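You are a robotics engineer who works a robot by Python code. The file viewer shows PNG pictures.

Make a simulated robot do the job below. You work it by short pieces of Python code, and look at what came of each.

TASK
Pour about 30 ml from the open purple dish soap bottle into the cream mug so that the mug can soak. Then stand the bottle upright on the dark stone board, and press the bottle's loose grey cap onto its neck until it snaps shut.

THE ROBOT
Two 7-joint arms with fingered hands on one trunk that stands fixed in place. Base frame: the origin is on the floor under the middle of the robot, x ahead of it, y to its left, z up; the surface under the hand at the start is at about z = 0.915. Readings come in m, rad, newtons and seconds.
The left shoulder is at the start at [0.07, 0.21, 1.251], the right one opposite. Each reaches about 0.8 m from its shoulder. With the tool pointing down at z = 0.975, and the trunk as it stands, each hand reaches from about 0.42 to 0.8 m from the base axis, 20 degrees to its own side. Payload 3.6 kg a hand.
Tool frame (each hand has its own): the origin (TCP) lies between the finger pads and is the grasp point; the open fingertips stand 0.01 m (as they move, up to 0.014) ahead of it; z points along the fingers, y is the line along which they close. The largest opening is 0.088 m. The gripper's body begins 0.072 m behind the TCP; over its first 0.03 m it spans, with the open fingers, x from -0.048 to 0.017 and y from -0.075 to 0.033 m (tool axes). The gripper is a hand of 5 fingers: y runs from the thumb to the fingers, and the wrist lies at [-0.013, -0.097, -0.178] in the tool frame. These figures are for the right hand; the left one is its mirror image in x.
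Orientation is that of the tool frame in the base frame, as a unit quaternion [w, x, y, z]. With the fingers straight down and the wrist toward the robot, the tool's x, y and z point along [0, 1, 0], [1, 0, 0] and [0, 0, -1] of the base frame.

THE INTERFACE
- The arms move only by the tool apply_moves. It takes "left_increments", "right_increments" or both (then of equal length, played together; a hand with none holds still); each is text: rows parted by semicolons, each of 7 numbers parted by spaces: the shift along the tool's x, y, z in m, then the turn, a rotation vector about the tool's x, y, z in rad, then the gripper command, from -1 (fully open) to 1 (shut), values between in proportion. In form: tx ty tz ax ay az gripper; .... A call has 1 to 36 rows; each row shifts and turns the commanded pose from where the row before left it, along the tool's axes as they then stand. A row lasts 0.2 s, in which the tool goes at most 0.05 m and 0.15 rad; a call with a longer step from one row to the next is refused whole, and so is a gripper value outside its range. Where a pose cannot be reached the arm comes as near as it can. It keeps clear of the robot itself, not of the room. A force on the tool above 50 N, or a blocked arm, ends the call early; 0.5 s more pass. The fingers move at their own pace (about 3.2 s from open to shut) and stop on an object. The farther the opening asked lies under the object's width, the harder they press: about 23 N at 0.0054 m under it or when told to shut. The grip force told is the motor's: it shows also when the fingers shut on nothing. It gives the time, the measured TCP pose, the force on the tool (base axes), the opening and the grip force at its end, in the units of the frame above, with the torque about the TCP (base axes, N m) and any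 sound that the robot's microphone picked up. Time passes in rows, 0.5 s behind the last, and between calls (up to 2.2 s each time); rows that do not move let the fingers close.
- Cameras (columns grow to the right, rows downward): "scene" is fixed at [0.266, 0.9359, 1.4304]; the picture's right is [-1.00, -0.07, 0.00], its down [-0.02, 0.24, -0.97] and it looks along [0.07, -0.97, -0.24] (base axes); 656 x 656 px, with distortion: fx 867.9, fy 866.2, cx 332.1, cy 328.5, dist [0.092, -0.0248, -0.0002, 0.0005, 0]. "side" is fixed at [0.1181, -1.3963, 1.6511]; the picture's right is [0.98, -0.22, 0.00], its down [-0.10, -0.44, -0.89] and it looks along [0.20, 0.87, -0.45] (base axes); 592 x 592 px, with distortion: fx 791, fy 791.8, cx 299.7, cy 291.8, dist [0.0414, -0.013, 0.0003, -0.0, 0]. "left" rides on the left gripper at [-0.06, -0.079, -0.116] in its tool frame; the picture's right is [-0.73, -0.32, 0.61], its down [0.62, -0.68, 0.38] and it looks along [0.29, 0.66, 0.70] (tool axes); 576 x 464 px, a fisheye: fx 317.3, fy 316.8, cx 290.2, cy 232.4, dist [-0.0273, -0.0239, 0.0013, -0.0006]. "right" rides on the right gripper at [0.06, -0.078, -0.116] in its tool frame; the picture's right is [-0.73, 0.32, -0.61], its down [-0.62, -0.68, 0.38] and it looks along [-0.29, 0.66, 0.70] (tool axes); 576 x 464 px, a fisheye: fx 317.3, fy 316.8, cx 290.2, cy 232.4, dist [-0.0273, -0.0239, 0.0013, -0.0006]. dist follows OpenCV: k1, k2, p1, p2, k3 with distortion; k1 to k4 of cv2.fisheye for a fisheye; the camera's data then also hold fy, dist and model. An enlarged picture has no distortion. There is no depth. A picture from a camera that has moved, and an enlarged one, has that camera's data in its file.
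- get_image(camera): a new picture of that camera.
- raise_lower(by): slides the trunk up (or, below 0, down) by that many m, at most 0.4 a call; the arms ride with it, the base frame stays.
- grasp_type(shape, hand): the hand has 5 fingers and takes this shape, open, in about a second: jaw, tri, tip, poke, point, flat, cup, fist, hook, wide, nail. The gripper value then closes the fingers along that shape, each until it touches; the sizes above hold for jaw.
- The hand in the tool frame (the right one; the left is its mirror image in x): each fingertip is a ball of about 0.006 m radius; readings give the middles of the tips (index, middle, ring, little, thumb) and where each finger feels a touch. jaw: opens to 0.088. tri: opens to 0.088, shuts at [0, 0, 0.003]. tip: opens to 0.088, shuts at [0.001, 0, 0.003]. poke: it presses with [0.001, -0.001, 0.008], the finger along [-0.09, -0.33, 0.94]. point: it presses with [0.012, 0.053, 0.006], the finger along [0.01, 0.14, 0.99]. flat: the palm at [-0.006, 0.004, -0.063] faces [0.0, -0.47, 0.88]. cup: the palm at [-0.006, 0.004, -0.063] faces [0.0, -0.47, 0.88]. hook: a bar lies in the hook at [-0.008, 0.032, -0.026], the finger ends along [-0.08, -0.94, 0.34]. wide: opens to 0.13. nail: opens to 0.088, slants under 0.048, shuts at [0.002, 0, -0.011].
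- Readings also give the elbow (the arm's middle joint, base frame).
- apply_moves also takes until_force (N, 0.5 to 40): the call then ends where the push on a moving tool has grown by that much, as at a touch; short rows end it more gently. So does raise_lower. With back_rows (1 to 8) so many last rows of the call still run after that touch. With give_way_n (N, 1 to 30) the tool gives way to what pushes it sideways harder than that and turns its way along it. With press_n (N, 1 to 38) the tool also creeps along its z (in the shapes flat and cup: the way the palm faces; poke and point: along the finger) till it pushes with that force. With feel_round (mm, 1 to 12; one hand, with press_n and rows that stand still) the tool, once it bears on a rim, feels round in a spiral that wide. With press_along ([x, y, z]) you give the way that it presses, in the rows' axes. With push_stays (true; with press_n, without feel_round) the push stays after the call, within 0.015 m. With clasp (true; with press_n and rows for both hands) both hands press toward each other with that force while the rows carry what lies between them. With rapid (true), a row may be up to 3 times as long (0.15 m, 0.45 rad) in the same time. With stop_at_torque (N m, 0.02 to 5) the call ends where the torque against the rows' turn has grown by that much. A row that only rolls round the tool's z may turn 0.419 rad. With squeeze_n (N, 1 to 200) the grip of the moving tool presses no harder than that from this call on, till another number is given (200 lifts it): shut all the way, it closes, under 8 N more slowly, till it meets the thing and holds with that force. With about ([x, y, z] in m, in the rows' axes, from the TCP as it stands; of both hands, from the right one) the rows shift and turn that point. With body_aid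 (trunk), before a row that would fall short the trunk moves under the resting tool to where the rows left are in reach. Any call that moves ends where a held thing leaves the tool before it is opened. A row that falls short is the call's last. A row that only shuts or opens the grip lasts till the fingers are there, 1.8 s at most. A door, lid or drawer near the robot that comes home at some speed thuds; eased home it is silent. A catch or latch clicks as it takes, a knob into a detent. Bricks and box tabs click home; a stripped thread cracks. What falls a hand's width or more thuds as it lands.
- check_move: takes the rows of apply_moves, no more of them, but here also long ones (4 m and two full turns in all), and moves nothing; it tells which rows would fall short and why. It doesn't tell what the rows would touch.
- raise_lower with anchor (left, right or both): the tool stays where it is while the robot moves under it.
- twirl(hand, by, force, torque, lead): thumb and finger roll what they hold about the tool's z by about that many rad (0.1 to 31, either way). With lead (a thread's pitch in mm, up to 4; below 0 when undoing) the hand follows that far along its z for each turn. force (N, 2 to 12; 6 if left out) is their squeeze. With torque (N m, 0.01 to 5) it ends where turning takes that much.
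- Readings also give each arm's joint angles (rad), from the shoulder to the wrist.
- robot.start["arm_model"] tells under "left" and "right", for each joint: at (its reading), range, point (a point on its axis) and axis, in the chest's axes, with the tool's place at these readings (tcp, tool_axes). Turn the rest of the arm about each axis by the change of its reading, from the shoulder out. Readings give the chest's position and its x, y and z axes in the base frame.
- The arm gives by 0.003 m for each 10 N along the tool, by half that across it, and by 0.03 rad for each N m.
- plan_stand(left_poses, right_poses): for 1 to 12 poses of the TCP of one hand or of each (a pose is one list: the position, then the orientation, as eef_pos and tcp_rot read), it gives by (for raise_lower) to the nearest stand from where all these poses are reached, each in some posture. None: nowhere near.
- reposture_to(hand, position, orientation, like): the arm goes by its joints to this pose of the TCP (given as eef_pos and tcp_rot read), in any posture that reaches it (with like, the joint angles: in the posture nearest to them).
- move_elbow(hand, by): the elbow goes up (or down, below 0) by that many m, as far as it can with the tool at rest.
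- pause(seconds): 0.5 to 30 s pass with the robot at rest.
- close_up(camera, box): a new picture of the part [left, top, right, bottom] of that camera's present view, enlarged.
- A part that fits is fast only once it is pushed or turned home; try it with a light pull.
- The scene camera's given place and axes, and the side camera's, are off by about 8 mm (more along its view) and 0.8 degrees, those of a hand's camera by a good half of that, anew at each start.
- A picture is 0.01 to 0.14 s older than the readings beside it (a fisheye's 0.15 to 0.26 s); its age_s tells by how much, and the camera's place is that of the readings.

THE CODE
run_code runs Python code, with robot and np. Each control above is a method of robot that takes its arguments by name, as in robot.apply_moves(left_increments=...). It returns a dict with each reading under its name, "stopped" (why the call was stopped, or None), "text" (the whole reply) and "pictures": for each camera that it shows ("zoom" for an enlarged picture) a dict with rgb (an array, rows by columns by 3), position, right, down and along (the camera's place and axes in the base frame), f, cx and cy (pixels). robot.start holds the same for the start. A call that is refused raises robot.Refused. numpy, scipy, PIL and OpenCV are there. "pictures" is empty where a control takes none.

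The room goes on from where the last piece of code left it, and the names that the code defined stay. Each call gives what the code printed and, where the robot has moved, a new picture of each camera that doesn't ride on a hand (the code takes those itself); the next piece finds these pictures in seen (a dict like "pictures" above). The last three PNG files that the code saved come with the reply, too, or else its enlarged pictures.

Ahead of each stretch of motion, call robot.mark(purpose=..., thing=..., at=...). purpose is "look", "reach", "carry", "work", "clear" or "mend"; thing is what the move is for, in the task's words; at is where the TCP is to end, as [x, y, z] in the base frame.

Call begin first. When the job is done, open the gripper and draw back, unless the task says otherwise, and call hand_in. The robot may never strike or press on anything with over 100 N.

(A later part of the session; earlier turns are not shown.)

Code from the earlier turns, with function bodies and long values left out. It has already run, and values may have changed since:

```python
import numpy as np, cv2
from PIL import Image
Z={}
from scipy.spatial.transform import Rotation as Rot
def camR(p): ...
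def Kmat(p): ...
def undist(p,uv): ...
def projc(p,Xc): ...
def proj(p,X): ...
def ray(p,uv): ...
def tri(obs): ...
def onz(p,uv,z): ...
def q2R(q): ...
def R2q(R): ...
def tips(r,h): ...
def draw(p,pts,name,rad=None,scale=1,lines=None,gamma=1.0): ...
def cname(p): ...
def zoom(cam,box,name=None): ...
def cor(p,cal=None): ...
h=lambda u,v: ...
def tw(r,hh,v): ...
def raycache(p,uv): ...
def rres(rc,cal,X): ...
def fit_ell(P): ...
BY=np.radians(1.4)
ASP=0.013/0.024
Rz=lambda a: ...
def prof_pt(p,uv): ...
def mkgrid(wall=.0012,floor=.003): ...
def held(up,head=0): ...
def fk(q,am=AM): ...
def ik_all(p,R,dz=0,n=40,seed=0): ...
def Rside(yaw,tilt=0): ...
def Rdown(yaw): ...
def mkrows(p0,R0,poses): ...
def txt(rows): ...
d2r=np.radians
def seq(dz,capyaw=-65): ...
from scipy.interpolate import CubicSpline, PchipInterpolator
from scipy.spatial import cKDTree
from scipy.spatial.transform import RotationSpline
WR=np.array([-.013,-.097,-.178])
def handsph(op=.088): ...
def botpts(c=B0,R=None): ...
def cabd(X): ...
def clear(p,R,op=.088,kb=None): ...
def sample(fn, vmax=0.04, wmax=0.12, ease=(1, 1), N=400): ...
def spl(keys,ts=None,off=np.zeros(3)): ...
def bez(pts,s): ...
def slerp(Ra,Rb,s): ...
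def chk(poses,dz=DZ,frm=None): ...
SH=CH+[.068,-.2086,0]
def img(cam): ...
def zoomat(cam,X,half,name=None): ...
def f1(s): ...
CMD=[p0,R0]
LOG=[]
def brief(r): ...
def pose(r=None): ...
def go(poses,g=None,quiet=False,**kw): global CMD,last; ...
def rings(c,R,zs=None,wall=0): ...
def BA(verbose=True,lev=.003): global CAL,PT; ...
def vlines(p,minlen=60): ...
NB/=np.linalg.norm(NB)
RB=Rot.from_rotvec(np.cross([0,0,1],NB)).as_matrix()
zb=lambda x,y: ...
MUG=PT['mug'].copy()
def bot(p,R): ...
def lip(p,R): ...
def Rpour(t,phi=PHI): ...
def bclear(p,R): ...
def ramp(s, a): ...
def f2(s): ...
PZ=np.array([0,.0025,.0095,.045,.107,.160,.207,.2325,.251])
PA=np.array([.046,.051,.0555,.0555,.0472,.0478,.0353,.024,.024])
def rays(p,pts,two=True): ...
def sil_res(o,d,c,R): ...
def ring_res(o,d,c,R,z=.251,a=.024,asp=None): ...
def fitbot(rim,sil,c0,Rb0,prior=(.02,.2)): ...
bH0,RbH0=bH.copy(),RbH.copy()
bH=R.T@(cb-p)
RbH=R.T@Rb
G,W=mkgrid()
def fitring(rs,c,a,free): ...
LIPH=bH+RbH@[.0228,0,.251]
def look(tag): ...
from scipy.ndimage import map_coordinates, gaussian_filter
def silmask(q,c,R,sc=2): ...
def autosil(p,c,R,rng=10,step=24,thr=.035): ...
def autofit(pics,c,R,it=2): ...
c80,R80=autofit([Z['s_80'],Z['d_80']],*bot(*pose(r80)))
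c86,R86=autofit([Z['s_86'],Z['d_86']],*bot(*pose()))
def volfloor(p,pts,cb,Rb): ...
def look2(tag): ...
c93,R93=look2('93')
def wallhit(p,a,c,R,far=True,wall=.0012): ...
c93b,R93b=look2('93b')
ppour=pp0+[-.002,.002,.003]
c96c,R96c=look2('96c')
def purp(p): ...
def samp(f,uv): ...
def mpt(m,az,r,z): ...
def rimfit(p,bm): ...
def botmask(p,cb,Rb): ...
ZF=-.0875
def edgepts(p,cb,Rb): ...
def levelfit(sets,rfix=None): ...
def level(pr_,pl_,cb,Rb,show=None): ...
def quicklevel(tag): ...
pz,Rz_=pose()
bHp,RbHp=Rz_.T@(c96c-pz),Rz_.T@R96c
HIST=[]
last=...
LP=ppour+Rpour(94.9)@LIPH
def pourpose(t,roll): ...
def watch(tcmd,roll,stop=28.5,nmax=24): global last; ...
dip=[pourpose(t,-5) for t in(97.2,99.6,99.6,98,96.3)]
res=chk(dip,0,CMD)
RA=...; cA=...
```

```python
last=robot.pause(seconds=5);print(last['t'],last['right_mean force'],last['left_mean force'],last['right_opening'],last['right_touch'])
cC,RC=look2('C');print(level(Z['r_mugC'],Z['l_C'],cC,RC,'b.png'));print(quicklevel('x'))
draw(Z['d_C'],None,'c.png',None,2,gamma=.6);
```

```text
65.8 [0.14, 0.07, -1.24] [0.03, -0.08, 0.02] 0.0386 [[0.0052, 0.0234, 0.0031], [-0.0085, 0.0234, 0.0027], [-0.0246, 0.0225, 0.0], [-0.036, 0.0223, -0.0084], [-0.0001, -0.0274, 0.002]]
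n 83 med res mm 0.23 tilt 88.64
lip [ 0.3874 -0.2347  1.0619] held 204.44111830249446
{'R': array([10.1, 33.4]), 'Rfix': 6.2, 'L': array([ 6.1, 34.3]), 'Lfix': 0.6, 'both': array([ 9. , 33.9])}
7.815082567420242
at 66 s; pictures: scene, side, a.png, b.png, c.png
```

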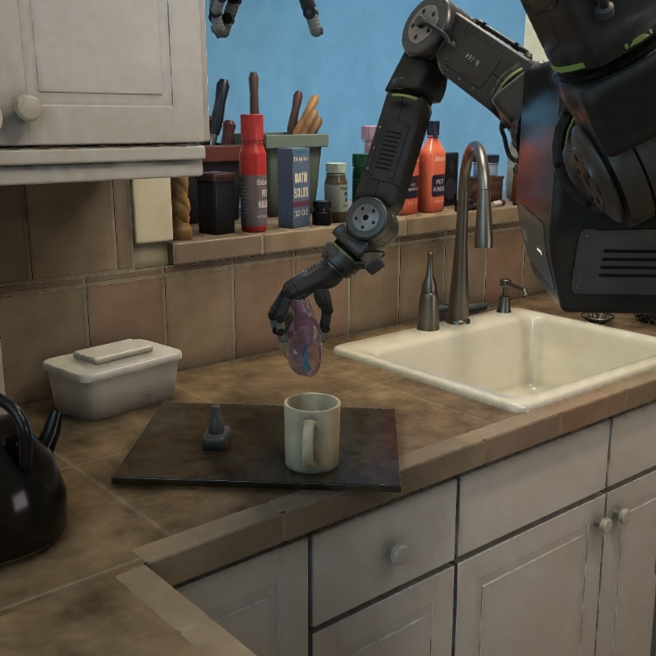

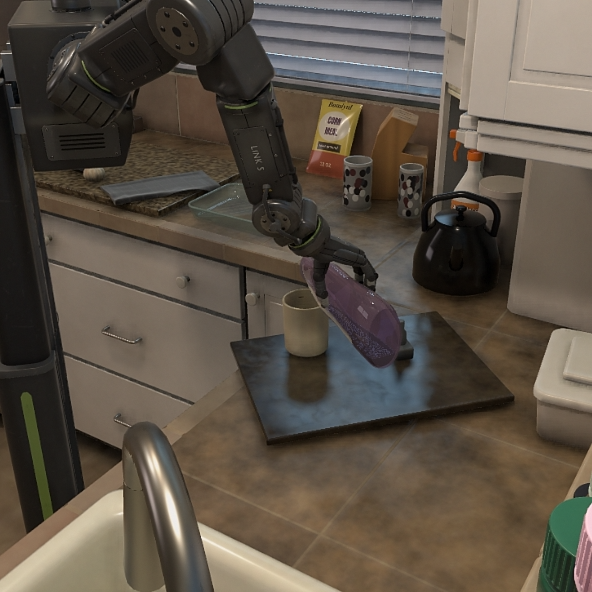

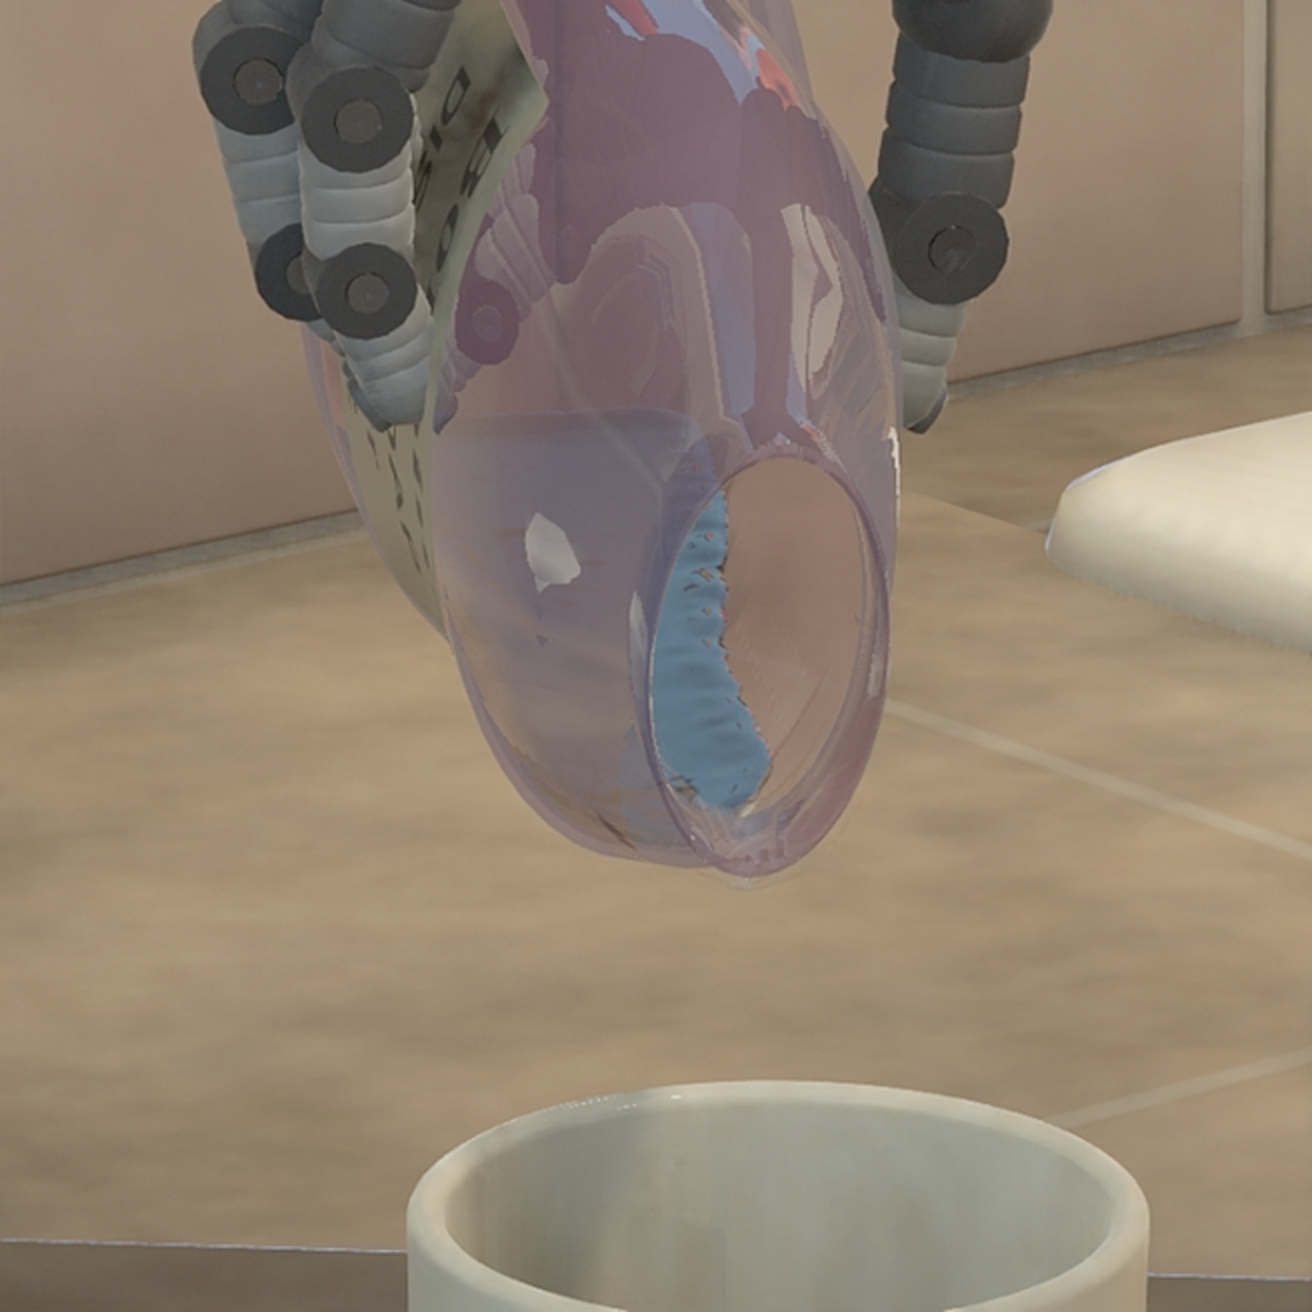

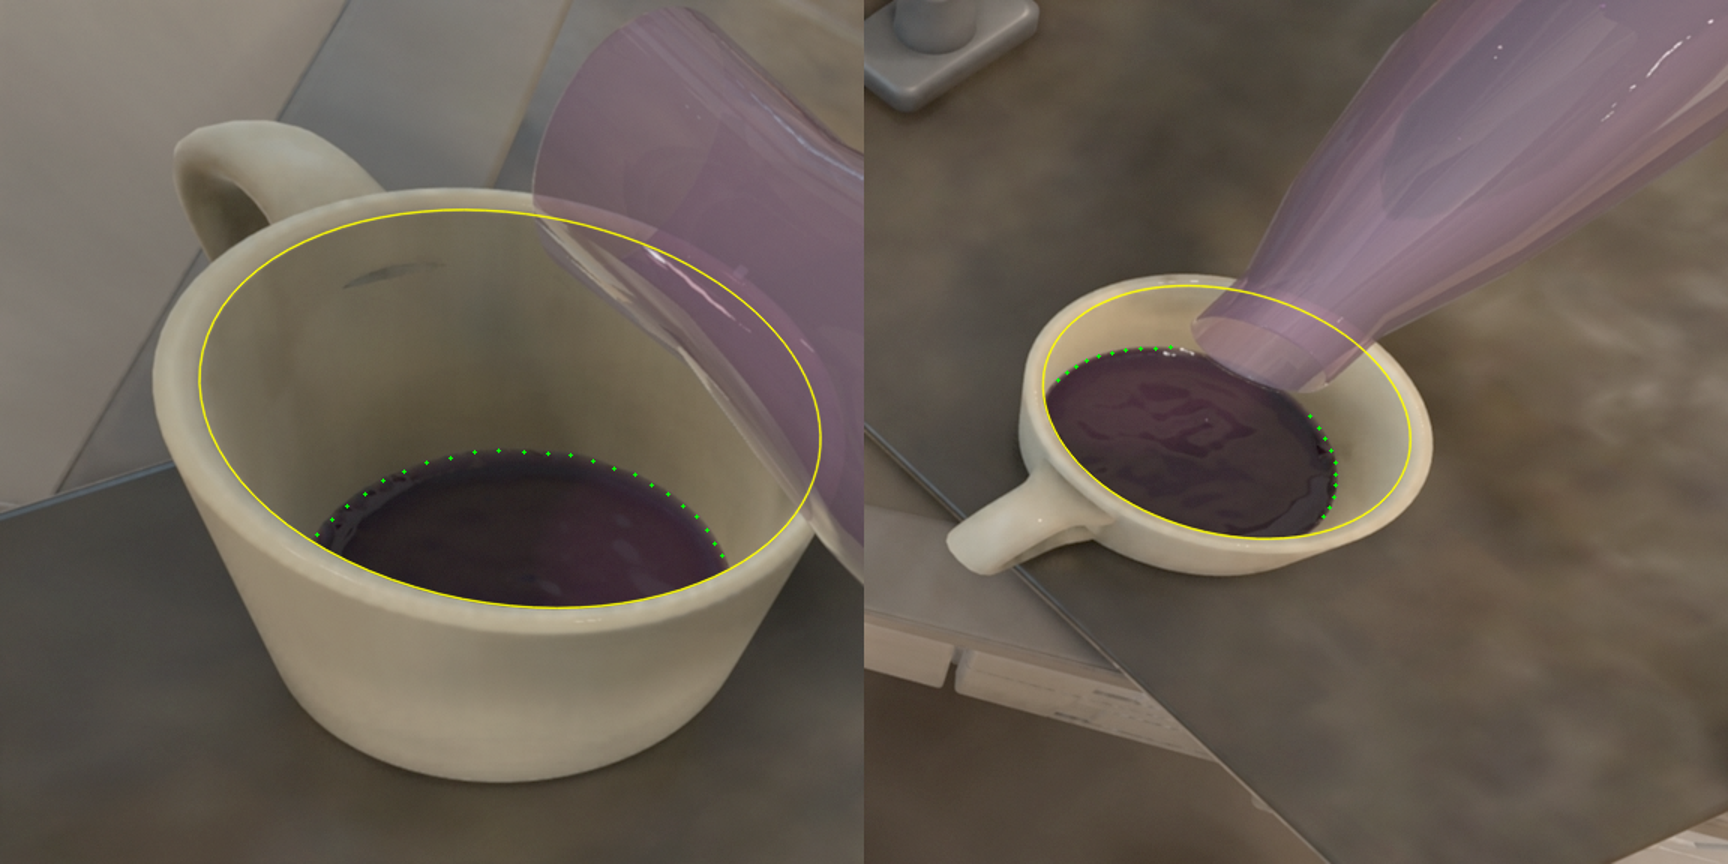

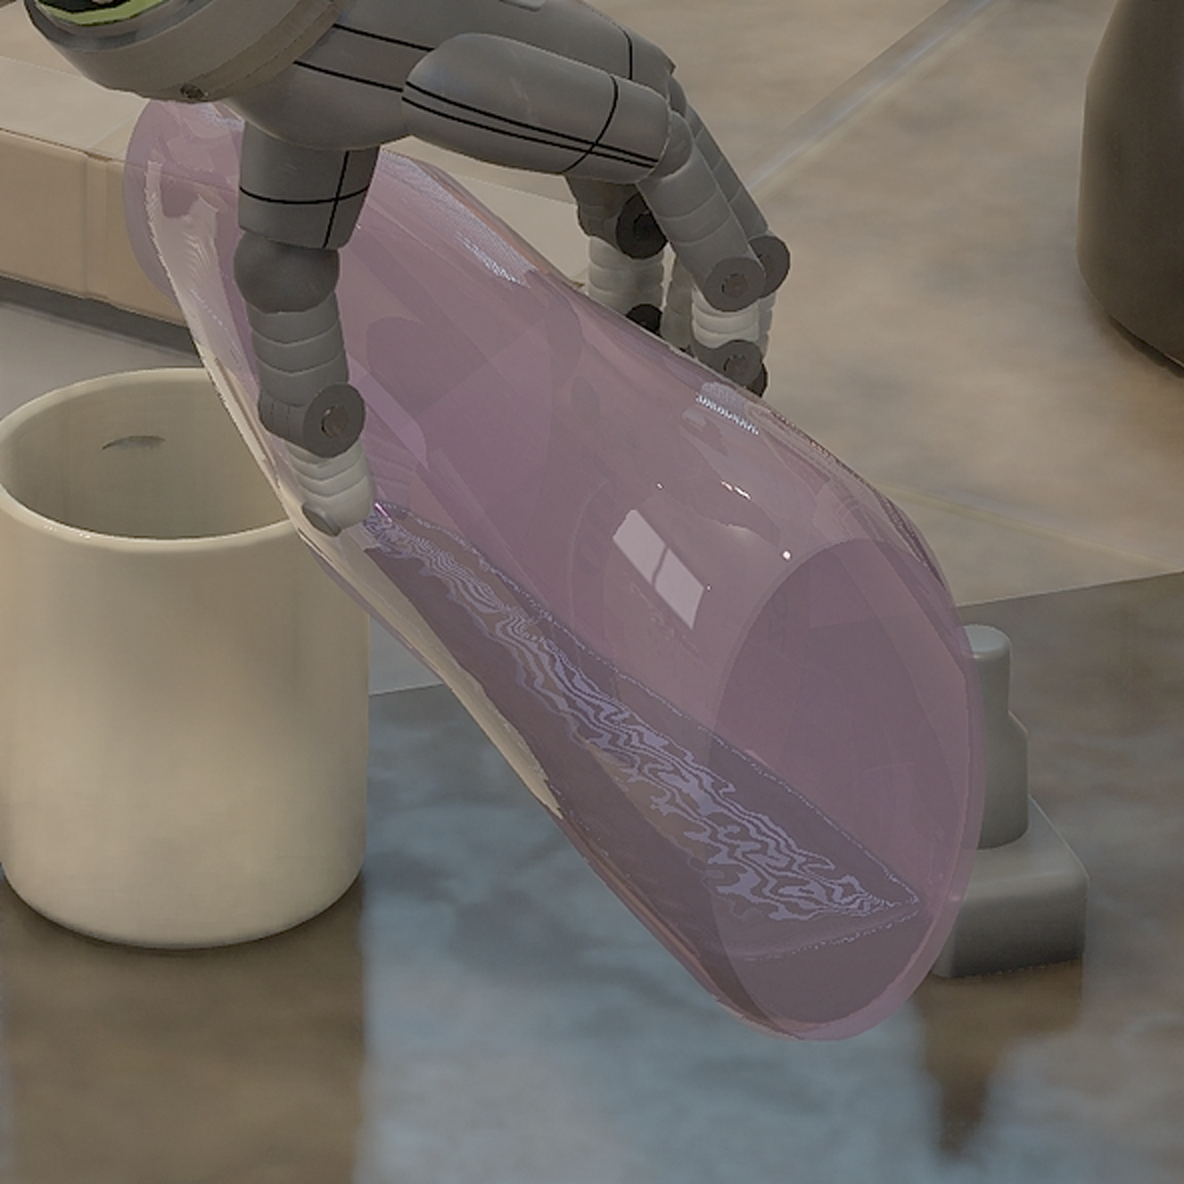

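```python
volfloor(Z['s_C'],[(560,411)],cC,RC);volfloor(Z['d_C'],[(722,965),(922,915)],cC,RC)
def lumedge(p,cb,Rb,r0,r1,mode):
    q=cor(p);bm=botmask(p,cb,Rb) if cb is not None else np.zeros(p['rgb'].shape[:2]);m,rr=rimfit(p,bm);g=gaussian_filter(p['rgb'][...,1].astype(float),.7);o=RB.T@(q['position']-m);out={}
    for a in range(0,360,10):
        r_=np.linspace(r0,r1,121);v=0;ok=True
        for da in(-3,-1.5,0,1.5,3):
            X=mpt(m,d2r(a+da),r_,ZF);uv=proj(q,X);Xl=(X-m)@RB;thru=o+(Xl-o)*(o[2]/(o[2]-ZF))
            ok&=((np.hypot(thru[:,0],thru[:,1])<.0352)&(samp(bm,uv)==0)).all();v=v+samp(g,uv)
        if ok:
            j=np.gradient(v).argmax() if mode=='step' else np.abs(v-gaussian_filter(v,12))[10:-10].argmax()+10
            out[a]=r_[j]
    return out,o,m
def toh(E,o):
    res={}
    for a,r_ in E.items():
        X=r_*np.array([np.cos(d2r(a)),np.sin(d2r(a))]);hs=np.linspace(-.01,.02,301);Y=X+np.outer(hs,o[:2]-X)/(o[2]-ZF);e=np.linalg.norm(Y,axis=1)-(.0343+hs*.02);res[a]=round(float(hs[np.abs(e).argmin()]*1000),1)
    return res
for nm,cb,Rb,mode,rr in[('r_mugA',cC,RC,'line',(.0315,.037)),('r_mug86',c86,R86,'line',(.0315,.037)),('r_mug96c',c96c,R96c,'line',(.0315,.037)),('r_mugC',cC,RC,'step',(.0335,.041)),('l_ref',c80,R80,'line',(.0315,.037)),('l_93',c93,R93,'line',(.0315,.037)),('l_C',cC,RC,'step',(.032,.039))]:
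    if nm=='r_mugA':
        pz,Rz_=pose(LOG[7]);cb,Rb=pz+Rz_@bHp,Rz_@RbHp
    E,o,m=lumedge(Z[nm],cb,Rb,*rr,mode);print(nm,m,toh(E,o))
```

```text
[ 0.439  -0.477   1.0459] [0.0322 0.0074 0.003 ] 68.0 lip z 1.0618541392446008
[ 0.4216 -0.4813  1.0504] [0.026  0.0248 0.003 ] 100.8 lip z 1.0618541392446008
[ 0.4603 -0.472   1.0494] [ 0.0309 -0.0147  0.003 ] 93.1 lip z 1.0618541392446008
r_mugA [ 0.3835 -0.2319  1.0222] {0: -0.5, 10: -0.6, 20: -0.7, 30: -0.6, 40: 1.3, 50: -0.7, 60: -0.3, 70: -0.4, 80: -1.4, 90: -0.6, 100: -1.8, 110: -2.6, 340: 1.6, 350: -0.7}
r_mug86 [ 0.3828 -0.2333  1.0222] {0: -1.1, 10: -1.7, 20: -1.9, 30: -2.4, 40: -0.3, 50: -1.7, 60: -2.7, 70: -2.5, 80: -4.1, 90: -5.1, 100: -3.7, 110: -4.3, 120: -5.1, 130: -6.3, 350: 1.5}
r_mug96c [ 0.3843 -0.2326  1.0222] {0: -1.0, 10: -1.2, 20: -1.0, 30: 1.0, 40: -1.0, 50: -0.9, 60: -1.1, 70: -1.2, 80: -1.5, 90: -1.8, 100: -0.5, 110: -2.5, 120: -2.8, 340: 1.6, 350: 1.6}
r_mugC [ 0.3834 -0.2319  1.0222] {0: 8.7, 10: 8.6, 20: 8.5, 30: 8.6, 40: 8.7, 50: 8.8, 60: 8.4, 70: 8.9, 80: 8.6, 90: 7.9, 100: 7.9, 110: 7.4, 350: 8.4}
l_ref [ 0.3845 -0.2327  1.0222] {0: -0.4, 10: -1.9, 210: -6.6, 220: -4.5, 230: -3.7, 240: -3.0, 250: -3.1, 260: -2.9, 270: -2.7, 280: -1.2, 290: -0.5, 300: -0.0, 310: 0.2, 320: -3.3, 330: -0.0, 340: -0.3, 350: -0.0}
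l_93 [ 0.3846 -0.2327  1.0222] {0: -1.8, 10: -0.5, 210: -7.4, 220: -5.8, 230: -4.8, 240: -4.2, 250: -3.9, 260: -3.8, 330: 0.8, 340: -1.0, 350: -1.2}
l_C [ 0.3848 -0.2326  1.0222] {0: 6.1, 220: 4.8, 230: 5.0, 240: 6.3, 250: 5.7, 320: -5.3, 330: 6.6, 340: 7.2, 350: 6.7}
at 66 s; pictures: none, as the robot has not moved
```

```python
def lev2(ps,us,pd,ud,cb,Rb):
    o1,d1=ray(cor(ps),h(*us));o2,da=ray(cor(pd),h(*ud[0]));_,db=ray(cor(pd),h(*ud[1]));n=np.cross(da,db);X=o1+d1*((o2-o1)@n)/(d1@n)
    print(X,Rb.T@(X-cb),round(W[G@(Rb.T@[0,0,1.])+cb[2]<X[2]].sum(),1))
lev2(Z['s_80'],(500,805),Z['d_80'],[(725,1032),(972,955)],c80,R80)
lev2(Z['s_86'],(600,542),Z['d_86'],[(748,983),(966,918)],c86,R86)
lev2(Z['s_93b'],(500,367),Z['d_93b'],[(773,949),(949,909)],c93b,R93b)
lev2(Z['s_C'],(560,411),Z['d_C'],[(770,957),(890,927)],cC,RC)
def outline(cb,Rb,V):
    up=Rb.T@[0,0,1.];hh=G@up;i=np.argsort(hh);lv=hh[i][np.searchsorted(np.cumsum(W[i]),V)];A_=[];B_=[]
    for z in np.linspace(.003,.25,125):
        a=np.interp(z,PZ,PA)-.0012;k=np.array([a*up[0],a*ASP*up[1]]);c_=(lv-z*up[2])/np.linalg.norm(k)
        if abs(c_)<1:
            for s,Lst in((1,A_),(-1,B_)):
                t=np.arctan2(k[1],k[0])+s*np.arccos(c_);Lst.append([a*np.cos(t),a*ASP*np.sin(t),z])
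    return np.array(A_+B_[::-1]+A_[:1])@Rb.T+cb
zoomat('left',cC+RC[:,2]*.19,40,'l_C2')
i1=draw(cor(Z['l_C2']),None,None,None,1.5,[outline(cC,RC,v) for v in(68,)],gamma=.7);i2=draw(cor(Z['l_86']),None,None,None,1.5,[outline(c86,R86,v) for v in(98,)],gamma=.7)
Image.fromarray(np.hstack([i1,i2])).save('a.png')
draw(cor(Z['d_C']),None,'b.png',None,2,[outline(cC,RC,68)],gamma=.6);draw(cor(Z['s_C']),None,'c.png',None,2,[outline(cC,RC,68)],gamma=.6);
```

```text
[ 0.4503 -0.4695  1.034 ] [ 0.0126 -0.001   0.0053] 98.3
[ 0.4422 -0.4767  1.046 ] [0.0258 0.0063 0.0043] 97.7
[ 0.4467 -0.4773  1.0515] [0.0378 0.0048 0.0063] 103.0
[ 0.4386 -0.4738  1.0468] [0.0315 0.007  0.0062] 74.2
at 66 s; pictures: a.png, b.png, c.png
```

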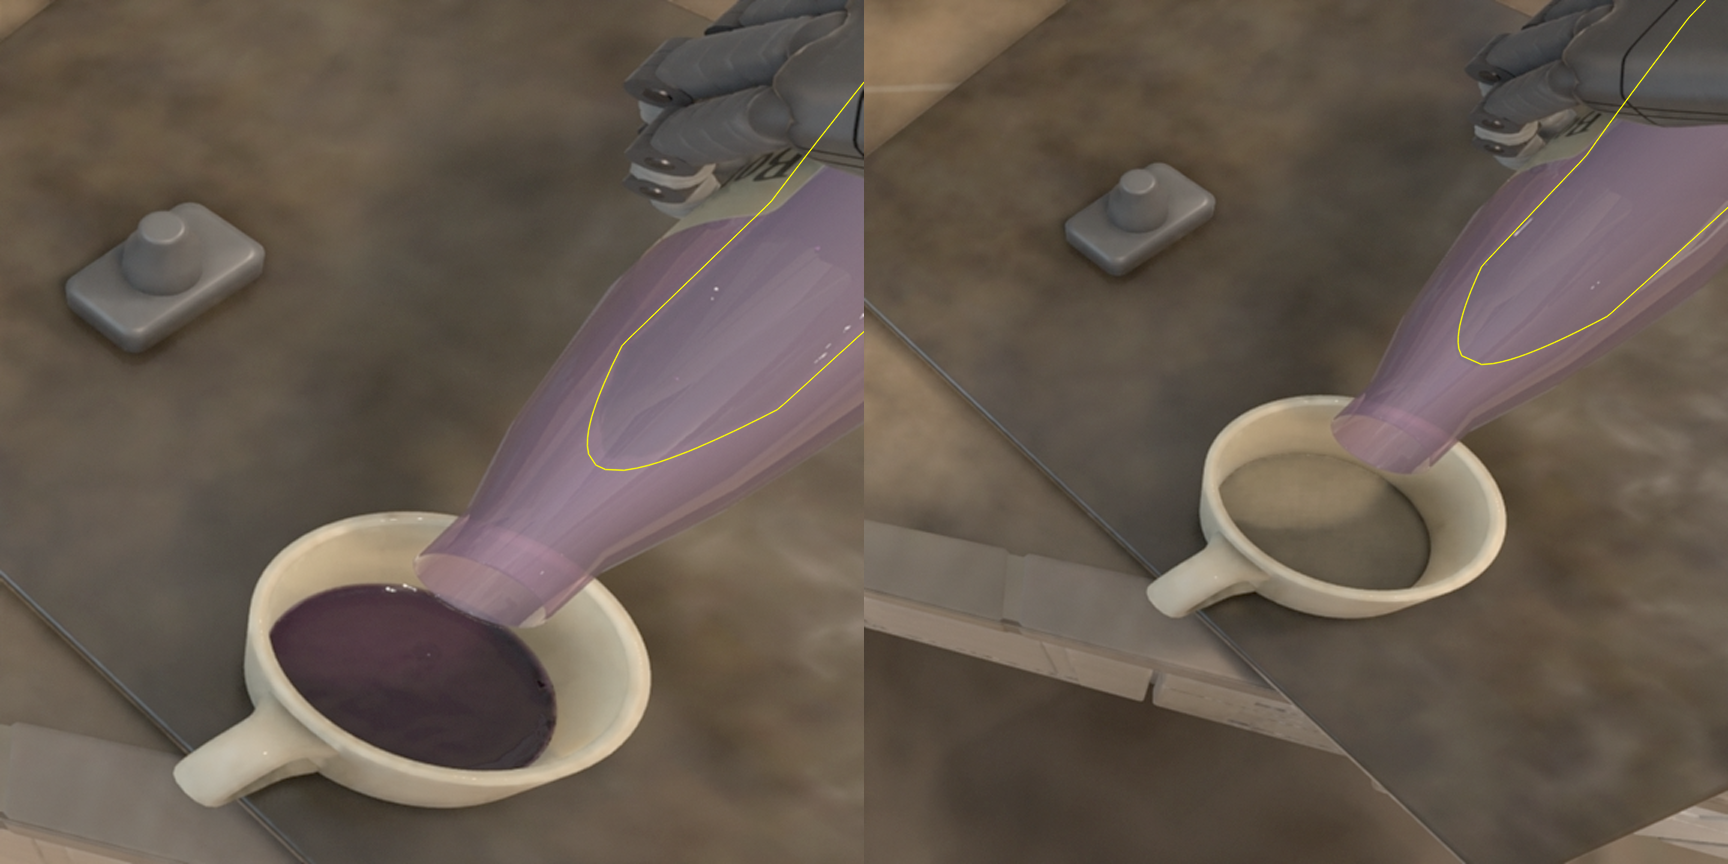

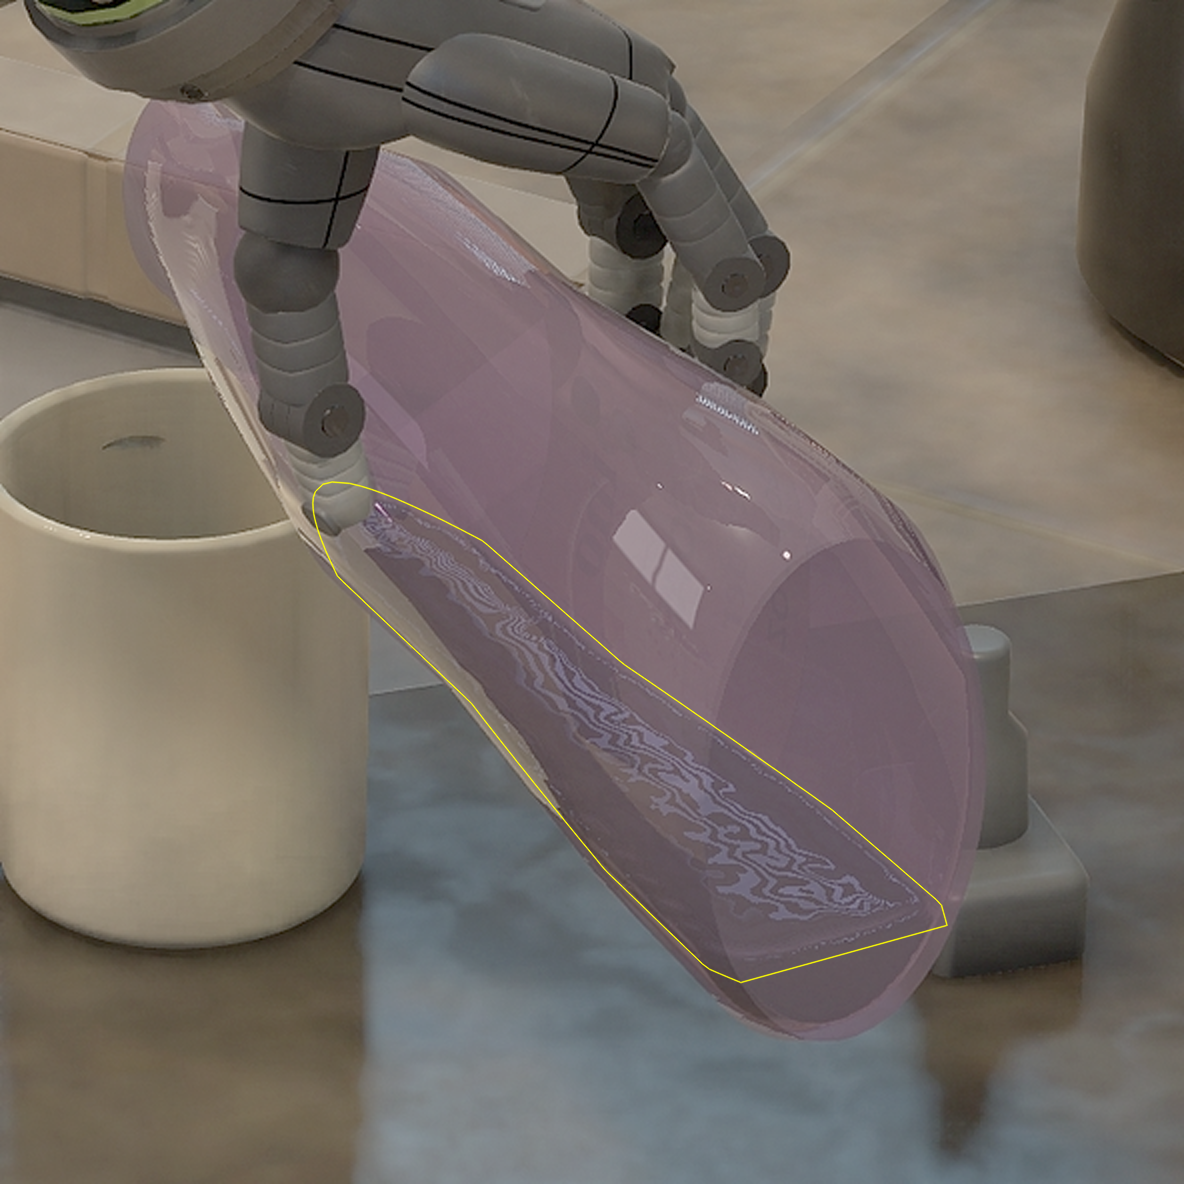

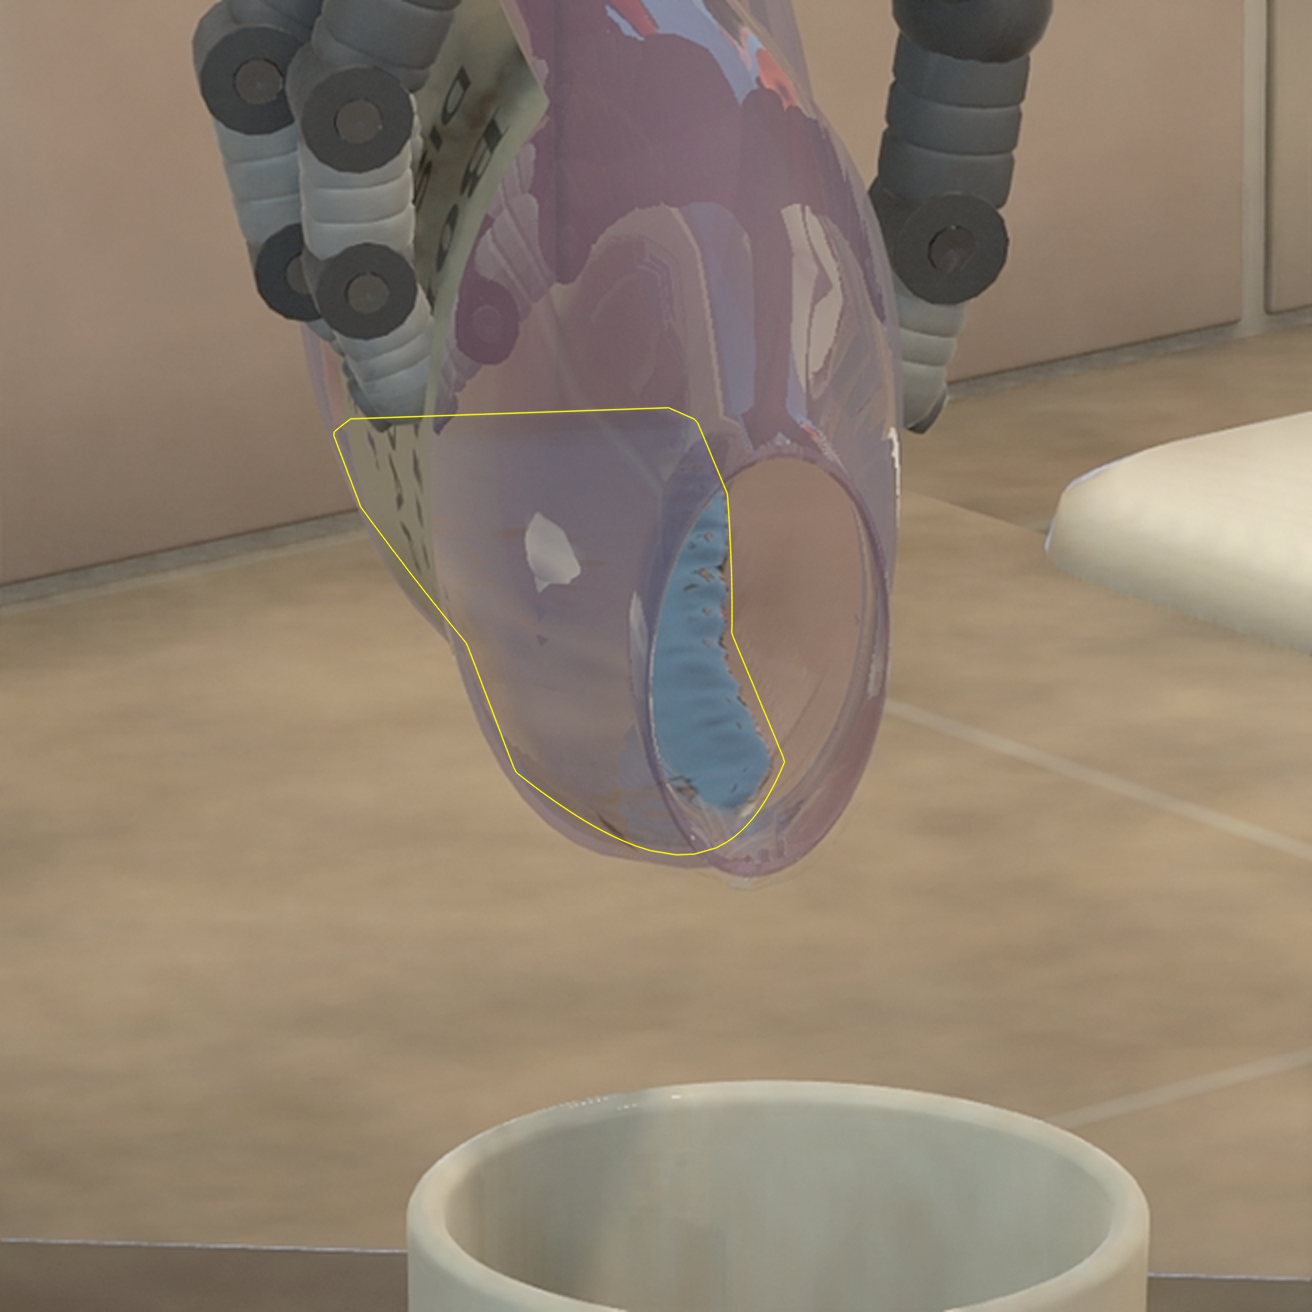

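```python
RbH80,bH80=RbH.copy(),bH.copy()
RbH,bH=RbHp.copy(),bHp.copy()   # in-hand pose with no load torque
print(bH,np.degrees(Rot.from_matrix(RbH@RbH0.T).as_rotvec()))
B1=np.array([.44,-.385,zb(.44,-.385)]);RB1=RB@Rz(BY)
Rs=RB1@RbH.T;ps=B1-Rs@bH;print(ps)
a,Ra=CMD
def f3(s):
    R=slerp(Ra,Rs,1-ramp(max(0,(1-s-.04)/.96),.2))
    return bez([a,a+[0,-.003,.005],ps+[0,0,.025],ps+[0,0,.06],ps+[0,0,.012]],s),R
path3=sample(f3,.016,.115)
for p,R in path3: print(p,lip(p,R)[0],round(lip(p,R)[1]),bclear(p,R),clear(p,R,.045)[1:],round(np.linalg.norm(p+R@WR-SH),3))
print(len(path3),chk(path3+[(ps,Rs)],0,CMD))
KB=cKDTree(botpts(B1,RB1))
CAP0=PT['captip']-(PT['captip'][2]-zb(*PT['captip'][:2]))*NB;print(CAP0)
Rc=RB@Rdown(d2r(-68));pc=CAP0+.028*NB
def mk4(ps,Rs,pe,Rc):
    def f4(s):
        u=np.interp(s,[0,.15,.35,.6,.85,1],[0,.02,.17,.55,.93,1])
        u=float(PchipInterpolator([0,.15,.35,.6,.85,1],[0,.02,.17,.55,.93,1])(s))
        return bez([ps,ps+[-.12,-.005,.01],ps+[-.13,.075,.06],[.40,-.235,1.125],[.525,-.27,1.10],pe],s),slerp(Rs,Rc,u)
    return f4
f4=mk4(ps,Rs,pc+.05*NB,Rc)
for s in np.linspace(0,1,16):
    p,R=f4(s);print(round(s,2),p,clear(p,R,.088 if s<.3 else .06),round(np.linalg.norm(p+R@WR-SH),3))
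N1=B1+.251*NB;Rn=RB@Rdown(d2r(22))
c5=[(np.array([.53,-.295,1.12]),slerp(Rc,Rn,.35)),(np.array([.5,-.32,1.22]),slerp(Rc,Rn,.7)),(N1+.04*NB,Rn),(N1,Rn)]
print(chk(path3[1::2]+[(ps,Rs)]+[f4(s) for s in np.linspace(0,1,15)[1:]]+[(pc,Rc)]+c5,0,CMD))
```

```text
[-0.1273 -0.0039  0.0127] [-1.3857  3.247   0.5922]
[ 0.4328 -0.385   1.06  ]
[ 0.4151 -0.3524  1.0874] [ 0.3887 -0.2313  1.0624] 88 [0.023  0.0887 0.1004] [0.0969 0.1462 0.2007] 0.326
[ 0.4153 -0.3531  1.0879] [ 0.395  -0.2298  1.0684] 86 [0.0268 0.0844 0.099 ] [0.0959 0.1454 0.2044] 0.326
[ 0.4158 -0.3544  1.0885] [ 0.4042 -0.229   1.0772] 82 [0.0327 0.0781 0.0971] [0.0945 0.1443 0.2088] 0.325
[ 0.4167 -0.3562  1.089 ] [ 0.4133 -0.2299  1.0865] 78 [0.0393 0.0719 0.0955] [0.0935 0.1432 0.2131] 0.326
[ 0.4178 -0.3583  1.0895] [ 0.4226 -0.2322  1.0963] 74 [0.0465 0.0658 0.0944] [0.0928 0.1424 0.215 ] 0.327
[ 0.419  -0.3607  1.09  ] [ 0.4311 -0.2359  1.1064] 70 [0.054  0.06   0.0937] [0.0924 0.1418 0.2155] 0.329
[ 0.4203 -0.3631  1.0905] [ 0.4391 -0.2409  1.1168] 65 [0.0615 0.0546 0.0937] [0.0923 0.1415 0.2167] 0.331
[ 0.4217 -0.3657  1.0912] [ 0.4464 -0.2471  1.1273] 61 [0.0688 0.0497 0.0943] [0.0926 0.1415 0.2186] 0.333
[ 0.4231 -0.3682  1.092 ] [ 0.453  -0.2544  1.138 ] 56 [0.0757 0.0446 0.0952] [0.0931 0.1419 0.2211] 0.336
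[ 0.4245 -0.3707  1.0929] [ 0.4586 -0.2626  1.1486] 52 [0.0825 0.0403 0.0964] [0.0939 0.1426 0.223 ] 0.338
[ 0.4258 -0.373   1.0938] [ 0.4633 -0.2717  1.1591] 47 [0.0892 0.0367 0.0973] [0.0949 0.1436 0.2242] 0.341
[ 0.4271 -0.3752  1.0947] [ 0.467  -0.2814  1.1691] 42 [0.095  0.0338 0.0969] [0.0961 0.1449 0.2259] 0.343
[ 0.4282 -0.3772  1.0956] [ 0.47   -0.2919  1.1786] 37 [0.0993 0.0316 0.095 ] [0.0975 0.1464 0.2282] 0.346
[ 0.4293 -0.379   1.0963] [ 0.4715 -0.3026  1.1874] 32 [0.1023 0.0302 0.0923] [0.099  0.1437 0.2311] 0.348
[ 0.4301 -0.3805  1.0968] [ 0.4717 -0.3137  1.1953] 27 [0.1034 0.0293 0.0882] [0.1004 0.1376 0.2347] 0.351
[ 0.4309 -0.3818  1.097 ] [ 0.4709 -0.3249  1.2021] 22 [0.1028 0.0289 0.0834] [0.1018 0.1297 0.2389] 0.354
[ 0.4315 -0.3829  1.0967] [ 0.4684 -0.3359  1.2075] 17 [0.1009 0.029  0.078 ] [0.0936 0.1221 0.243 ] 0.357
[ 0.432  -0.3837  1.0957] [ 0.4653 -0.3471  1.2114] 12 [0.0981 0.0293 0.0716] [0.0838 0.1148 0.246 ] 0.361
[ 0.4324 -0.3843  1.0937] [ 0.4601 -0.3576  1.2133] 7 [0.0946 0.0295 0.064 ] [0.0737 0.1077 0.25  ] 0.365
[ 0.4327 -0.3849  1.088 ] [ 0.4448 -0.3656  1.2104] 2 [0.0897 0.0269 0.0555] [0.0618 0.0981 0.2574] 0.373
[ 0.4328 -0.385   1.0774] [ 0.4201 -0.3729  1.2002] 1 [0.0878 0.0174 0.0528] [0.0536 0.0865 0.2675] 0.383
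[ 0.4328 -0.385   1.072 ] [ 0.4202 -0.3729  1.1948] 1 [0.0877 0.012  0.0527] [0.0512 0.0811 0.2723] 0.387
22 every row is in reach
[ 0.5371 -0.2901  0.9316]
0.0 [ 0.4328 -0.385   1.06  ] [0.0089 0.0474 0.0691 0.2835] 0.398
0.07 [ 0.3977 -0.3832  1.0649] [0.0235 0.0648 0.0751 0.2962] 0.377
0.13 [ 0.3722 -0.3754  1.0719] [0.0286 0.0629 0.0851 0.3042] 0.357
0.2 [ 0.356  -0.3633  1.0799] [0.0317 0.0629 0.099  0.307 ] 0.337
0.27 [ 0.3486 -0.3484  1.088 ] [0.0313 0.0631 0.1175 0.3048] 0.313
0.33 [ 0.3493 -0.3322  1.0952] [0.032  0.0685 0.1297 0.3014] 0.29
0.4 [ 0.3574 -0.316   1.1009] [0.0324 0.0674 0.1388 0.2933] 0.27
0.47 [ 0.3717 -0.3011  1.1044] [0.0329 0.0685 0.1472 0.2818] 0.254
0.53 [ 0.3911 -0.2885  1.1055] [0.0341 0.0713 0.154  0.2655] 0.251
0.6 [ 0.4142 -0.279   1.1035] [0.0349 0.0685 0.1553 0.249 ] 0.264
0.67 [ 0.4396 -0.273   1.0982] [0.0297 0.0622 0.153  0.2302] 0.292
0.73 [ 0.4656 -0.2706  1.0893] [0.0268 0.0605 0.1472 0.2173] 0.331
0.8 [ 0.4903 -0.2718  1.0763] [0.0273 0.0649 0.1361 0.2085] 0.375
0.87 [ 0.5118 -0.276   1.059 ] [0.0313 0.0737 0.1193 0.1967] 0.412
0.93 [ 0.5279 -0.2822  1.0369] [0.0363 0.084  0.0976 0.1885] 0.443
1.0 [ 0.5363 -0.2888  1.0096] [0.0376 0.0888 0.0703 0.1909] 0.466
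right hand would fall short: row 22, 23, 24, 25, 26, 27, 28, 29, 30, 31 (row 22: the arm would meet the robot's body; short by 0.021 m and 0.14 rad; another posture of the arm reaches the last pose; with body_aid the robot looks for a place from which the rows are in reach)
at 66 s; pictures: scene, side
```

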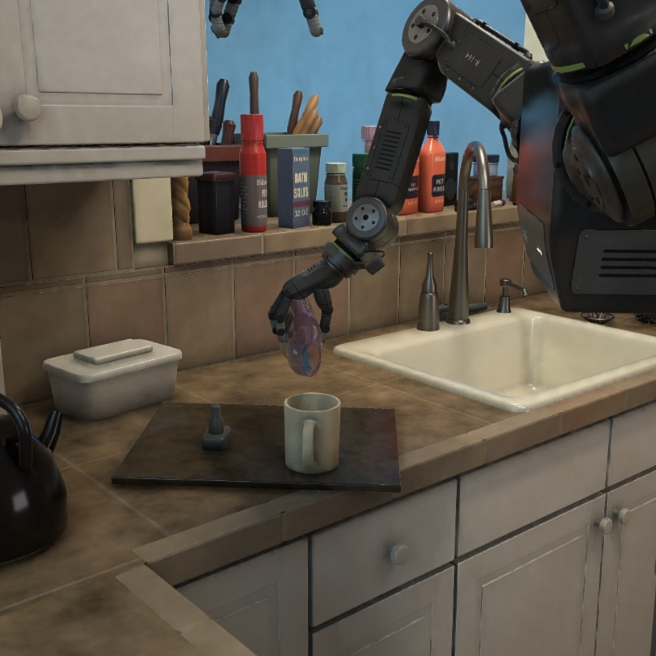

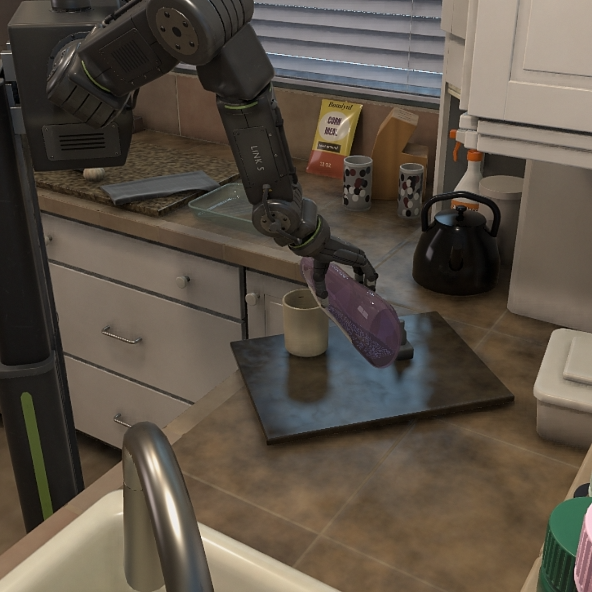

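```python
def mk4(ps,Rs,pe,Rc,mid,kind):
    Rm=Rz(d2r(mid))@slerp(Rs,Rc,.5);rs=RotationSpline([0,.5,1],Rot.from_matrix([Rs,Rm,Rc]))
    if kind=='side':
        U=PchipInterpolator([0,.12,.35,.6,.85,1],[0,.02,.25,.65,.95,1]);pts=[ps,ps+[-.11,-.005,.01],ps+[-.11,.075,.05],[.41,-.235,1.115],[.525,-.27,1.09],pe]
    else:
        U=PchipInterpolator([0,.12,.35,.6,.85,1],[0,.05,.45,.8,.97,1]);pts=[ps,ps+[-.10,0,.03],ps+[-.04,-.01,.24],[.48,-.33,1.32],[.54,-.28,1.2],pe]
    return lambda s:(bez(pts,s),rs(float(U(s))).as_matrix())
for kind in('side','top'):
  for al,mid in((-45,0),(-45,25),(-60,35),(-35,10)):
    Rc=RB@Rdown(d2r(al));Rn=RB@Rdown(d2r(al+90));f4=mk4(ps,Rs,pc+.05*NB,Rc,mid,kind)
    c5=[(np.array([.53,-.295,1.12]),slerp(Rc,Rn,.3)),(np.array([.5,-.32,1.22]),slerp(Rc,Rn,.65)),(N1+.04*NB,Rn),(N1,Rn)]
    ss=np.linspace(0,1,15)[1:]
    print(kind,al,mid,np.min([clear(*f4(s)) for s in ss],axis=0),round(min(np.linalg.norm(f4(s)[0]+f4(s)[1]@WR-SH) for s in ss),3),chk(path3[1::2]+[(ps,Rs)]+[f4(s) for s in ss]+[(pc,Rc)]+c5,0,CMD)[:170])
```

```text
side -45 0 [0.0089 0.0456 0.0701 0.191 ] 0.253 right hand would fall short: row 22, 23, 24, 25, 28, 29, 30, 31 (row 22: the arm would meet the robot's body; short by 0.007 m and 0.035 rad; another posture of the arm r
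side -45 25 [0.0001 0.0449 0.0701 0.1899] 0.268 right hand would fall short: row 20, 21, 22, 23, 24, 25, 26, 27, 28, 29, 30 (row 20: joint 5 at its end (1 is at the shoulder); short by 0.01 m and 0.07 rad; another post
side -60 35 [-0.0012  0.0504  0.0701  0.1901] 0.27 right hand would fall short: row 21, 22, 23, 24, 25, 26, 27, 28, 29, 30 (row 21: joint 2, 5 at its end (1 is at the shoulder); short by 0.023 m and 0.157 rad; another pos
side -35 10 [0.0042 0.0422 0.0702 0.1871] 0.259 right hand would fall short: row 20, 21, 22, 23, 24, 25, 26, 27, 28, 29, 30, 31 (row 20: joint 5 at its end (1 is at the shoulder); short by 0.008 m and 0.07 rad; another
top -45 0 [0.0209 0.0705 0.0701 0.0859] 0.217 right hand would fall short: row 16, 17, 18, 19, 20, 21, 22, 23, 24, 25, 26, 27, 28, 29, 30, 31 (row 16: joint 4 at its end (1 is at the shoulder); short by 0.009 m and 0
top -45 25 [0.0172 0.0705 0.0701 0.086 ] 0.258 right hand would fall short: row 19, 20, 21, 22, 23, 24, 25, 26, 27, 28, 29 (row 19: joint 2, 5 at its end (1 is at the shoulder); short by 0.009 m and 0.052 rad; another
top -60 35 [0.0148 0.0745 0.0701 0.0861] 0.266 right hand would fall short: row 19, 20, 21, 22, 23, 24, 25, 26, 27, 28, 29, 30 (row 19: joint 2, 5 at its end (1 is at the shoulder); short by 0.011 m and 0.07 rad; anot
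top -35 10 [0.0211 0.0664 0.0702 0.0861] 0.235 right hand would fall short: row 17, 18, 19, 20, 21, 22, 23, 24, 25, 26, 27, 28, 29, 30, 31 (row 17: joint 1, 4, 5 at its end (1 is at the shoulder); short by 0.021 m and
at 66 s; pictures: scene, side
```

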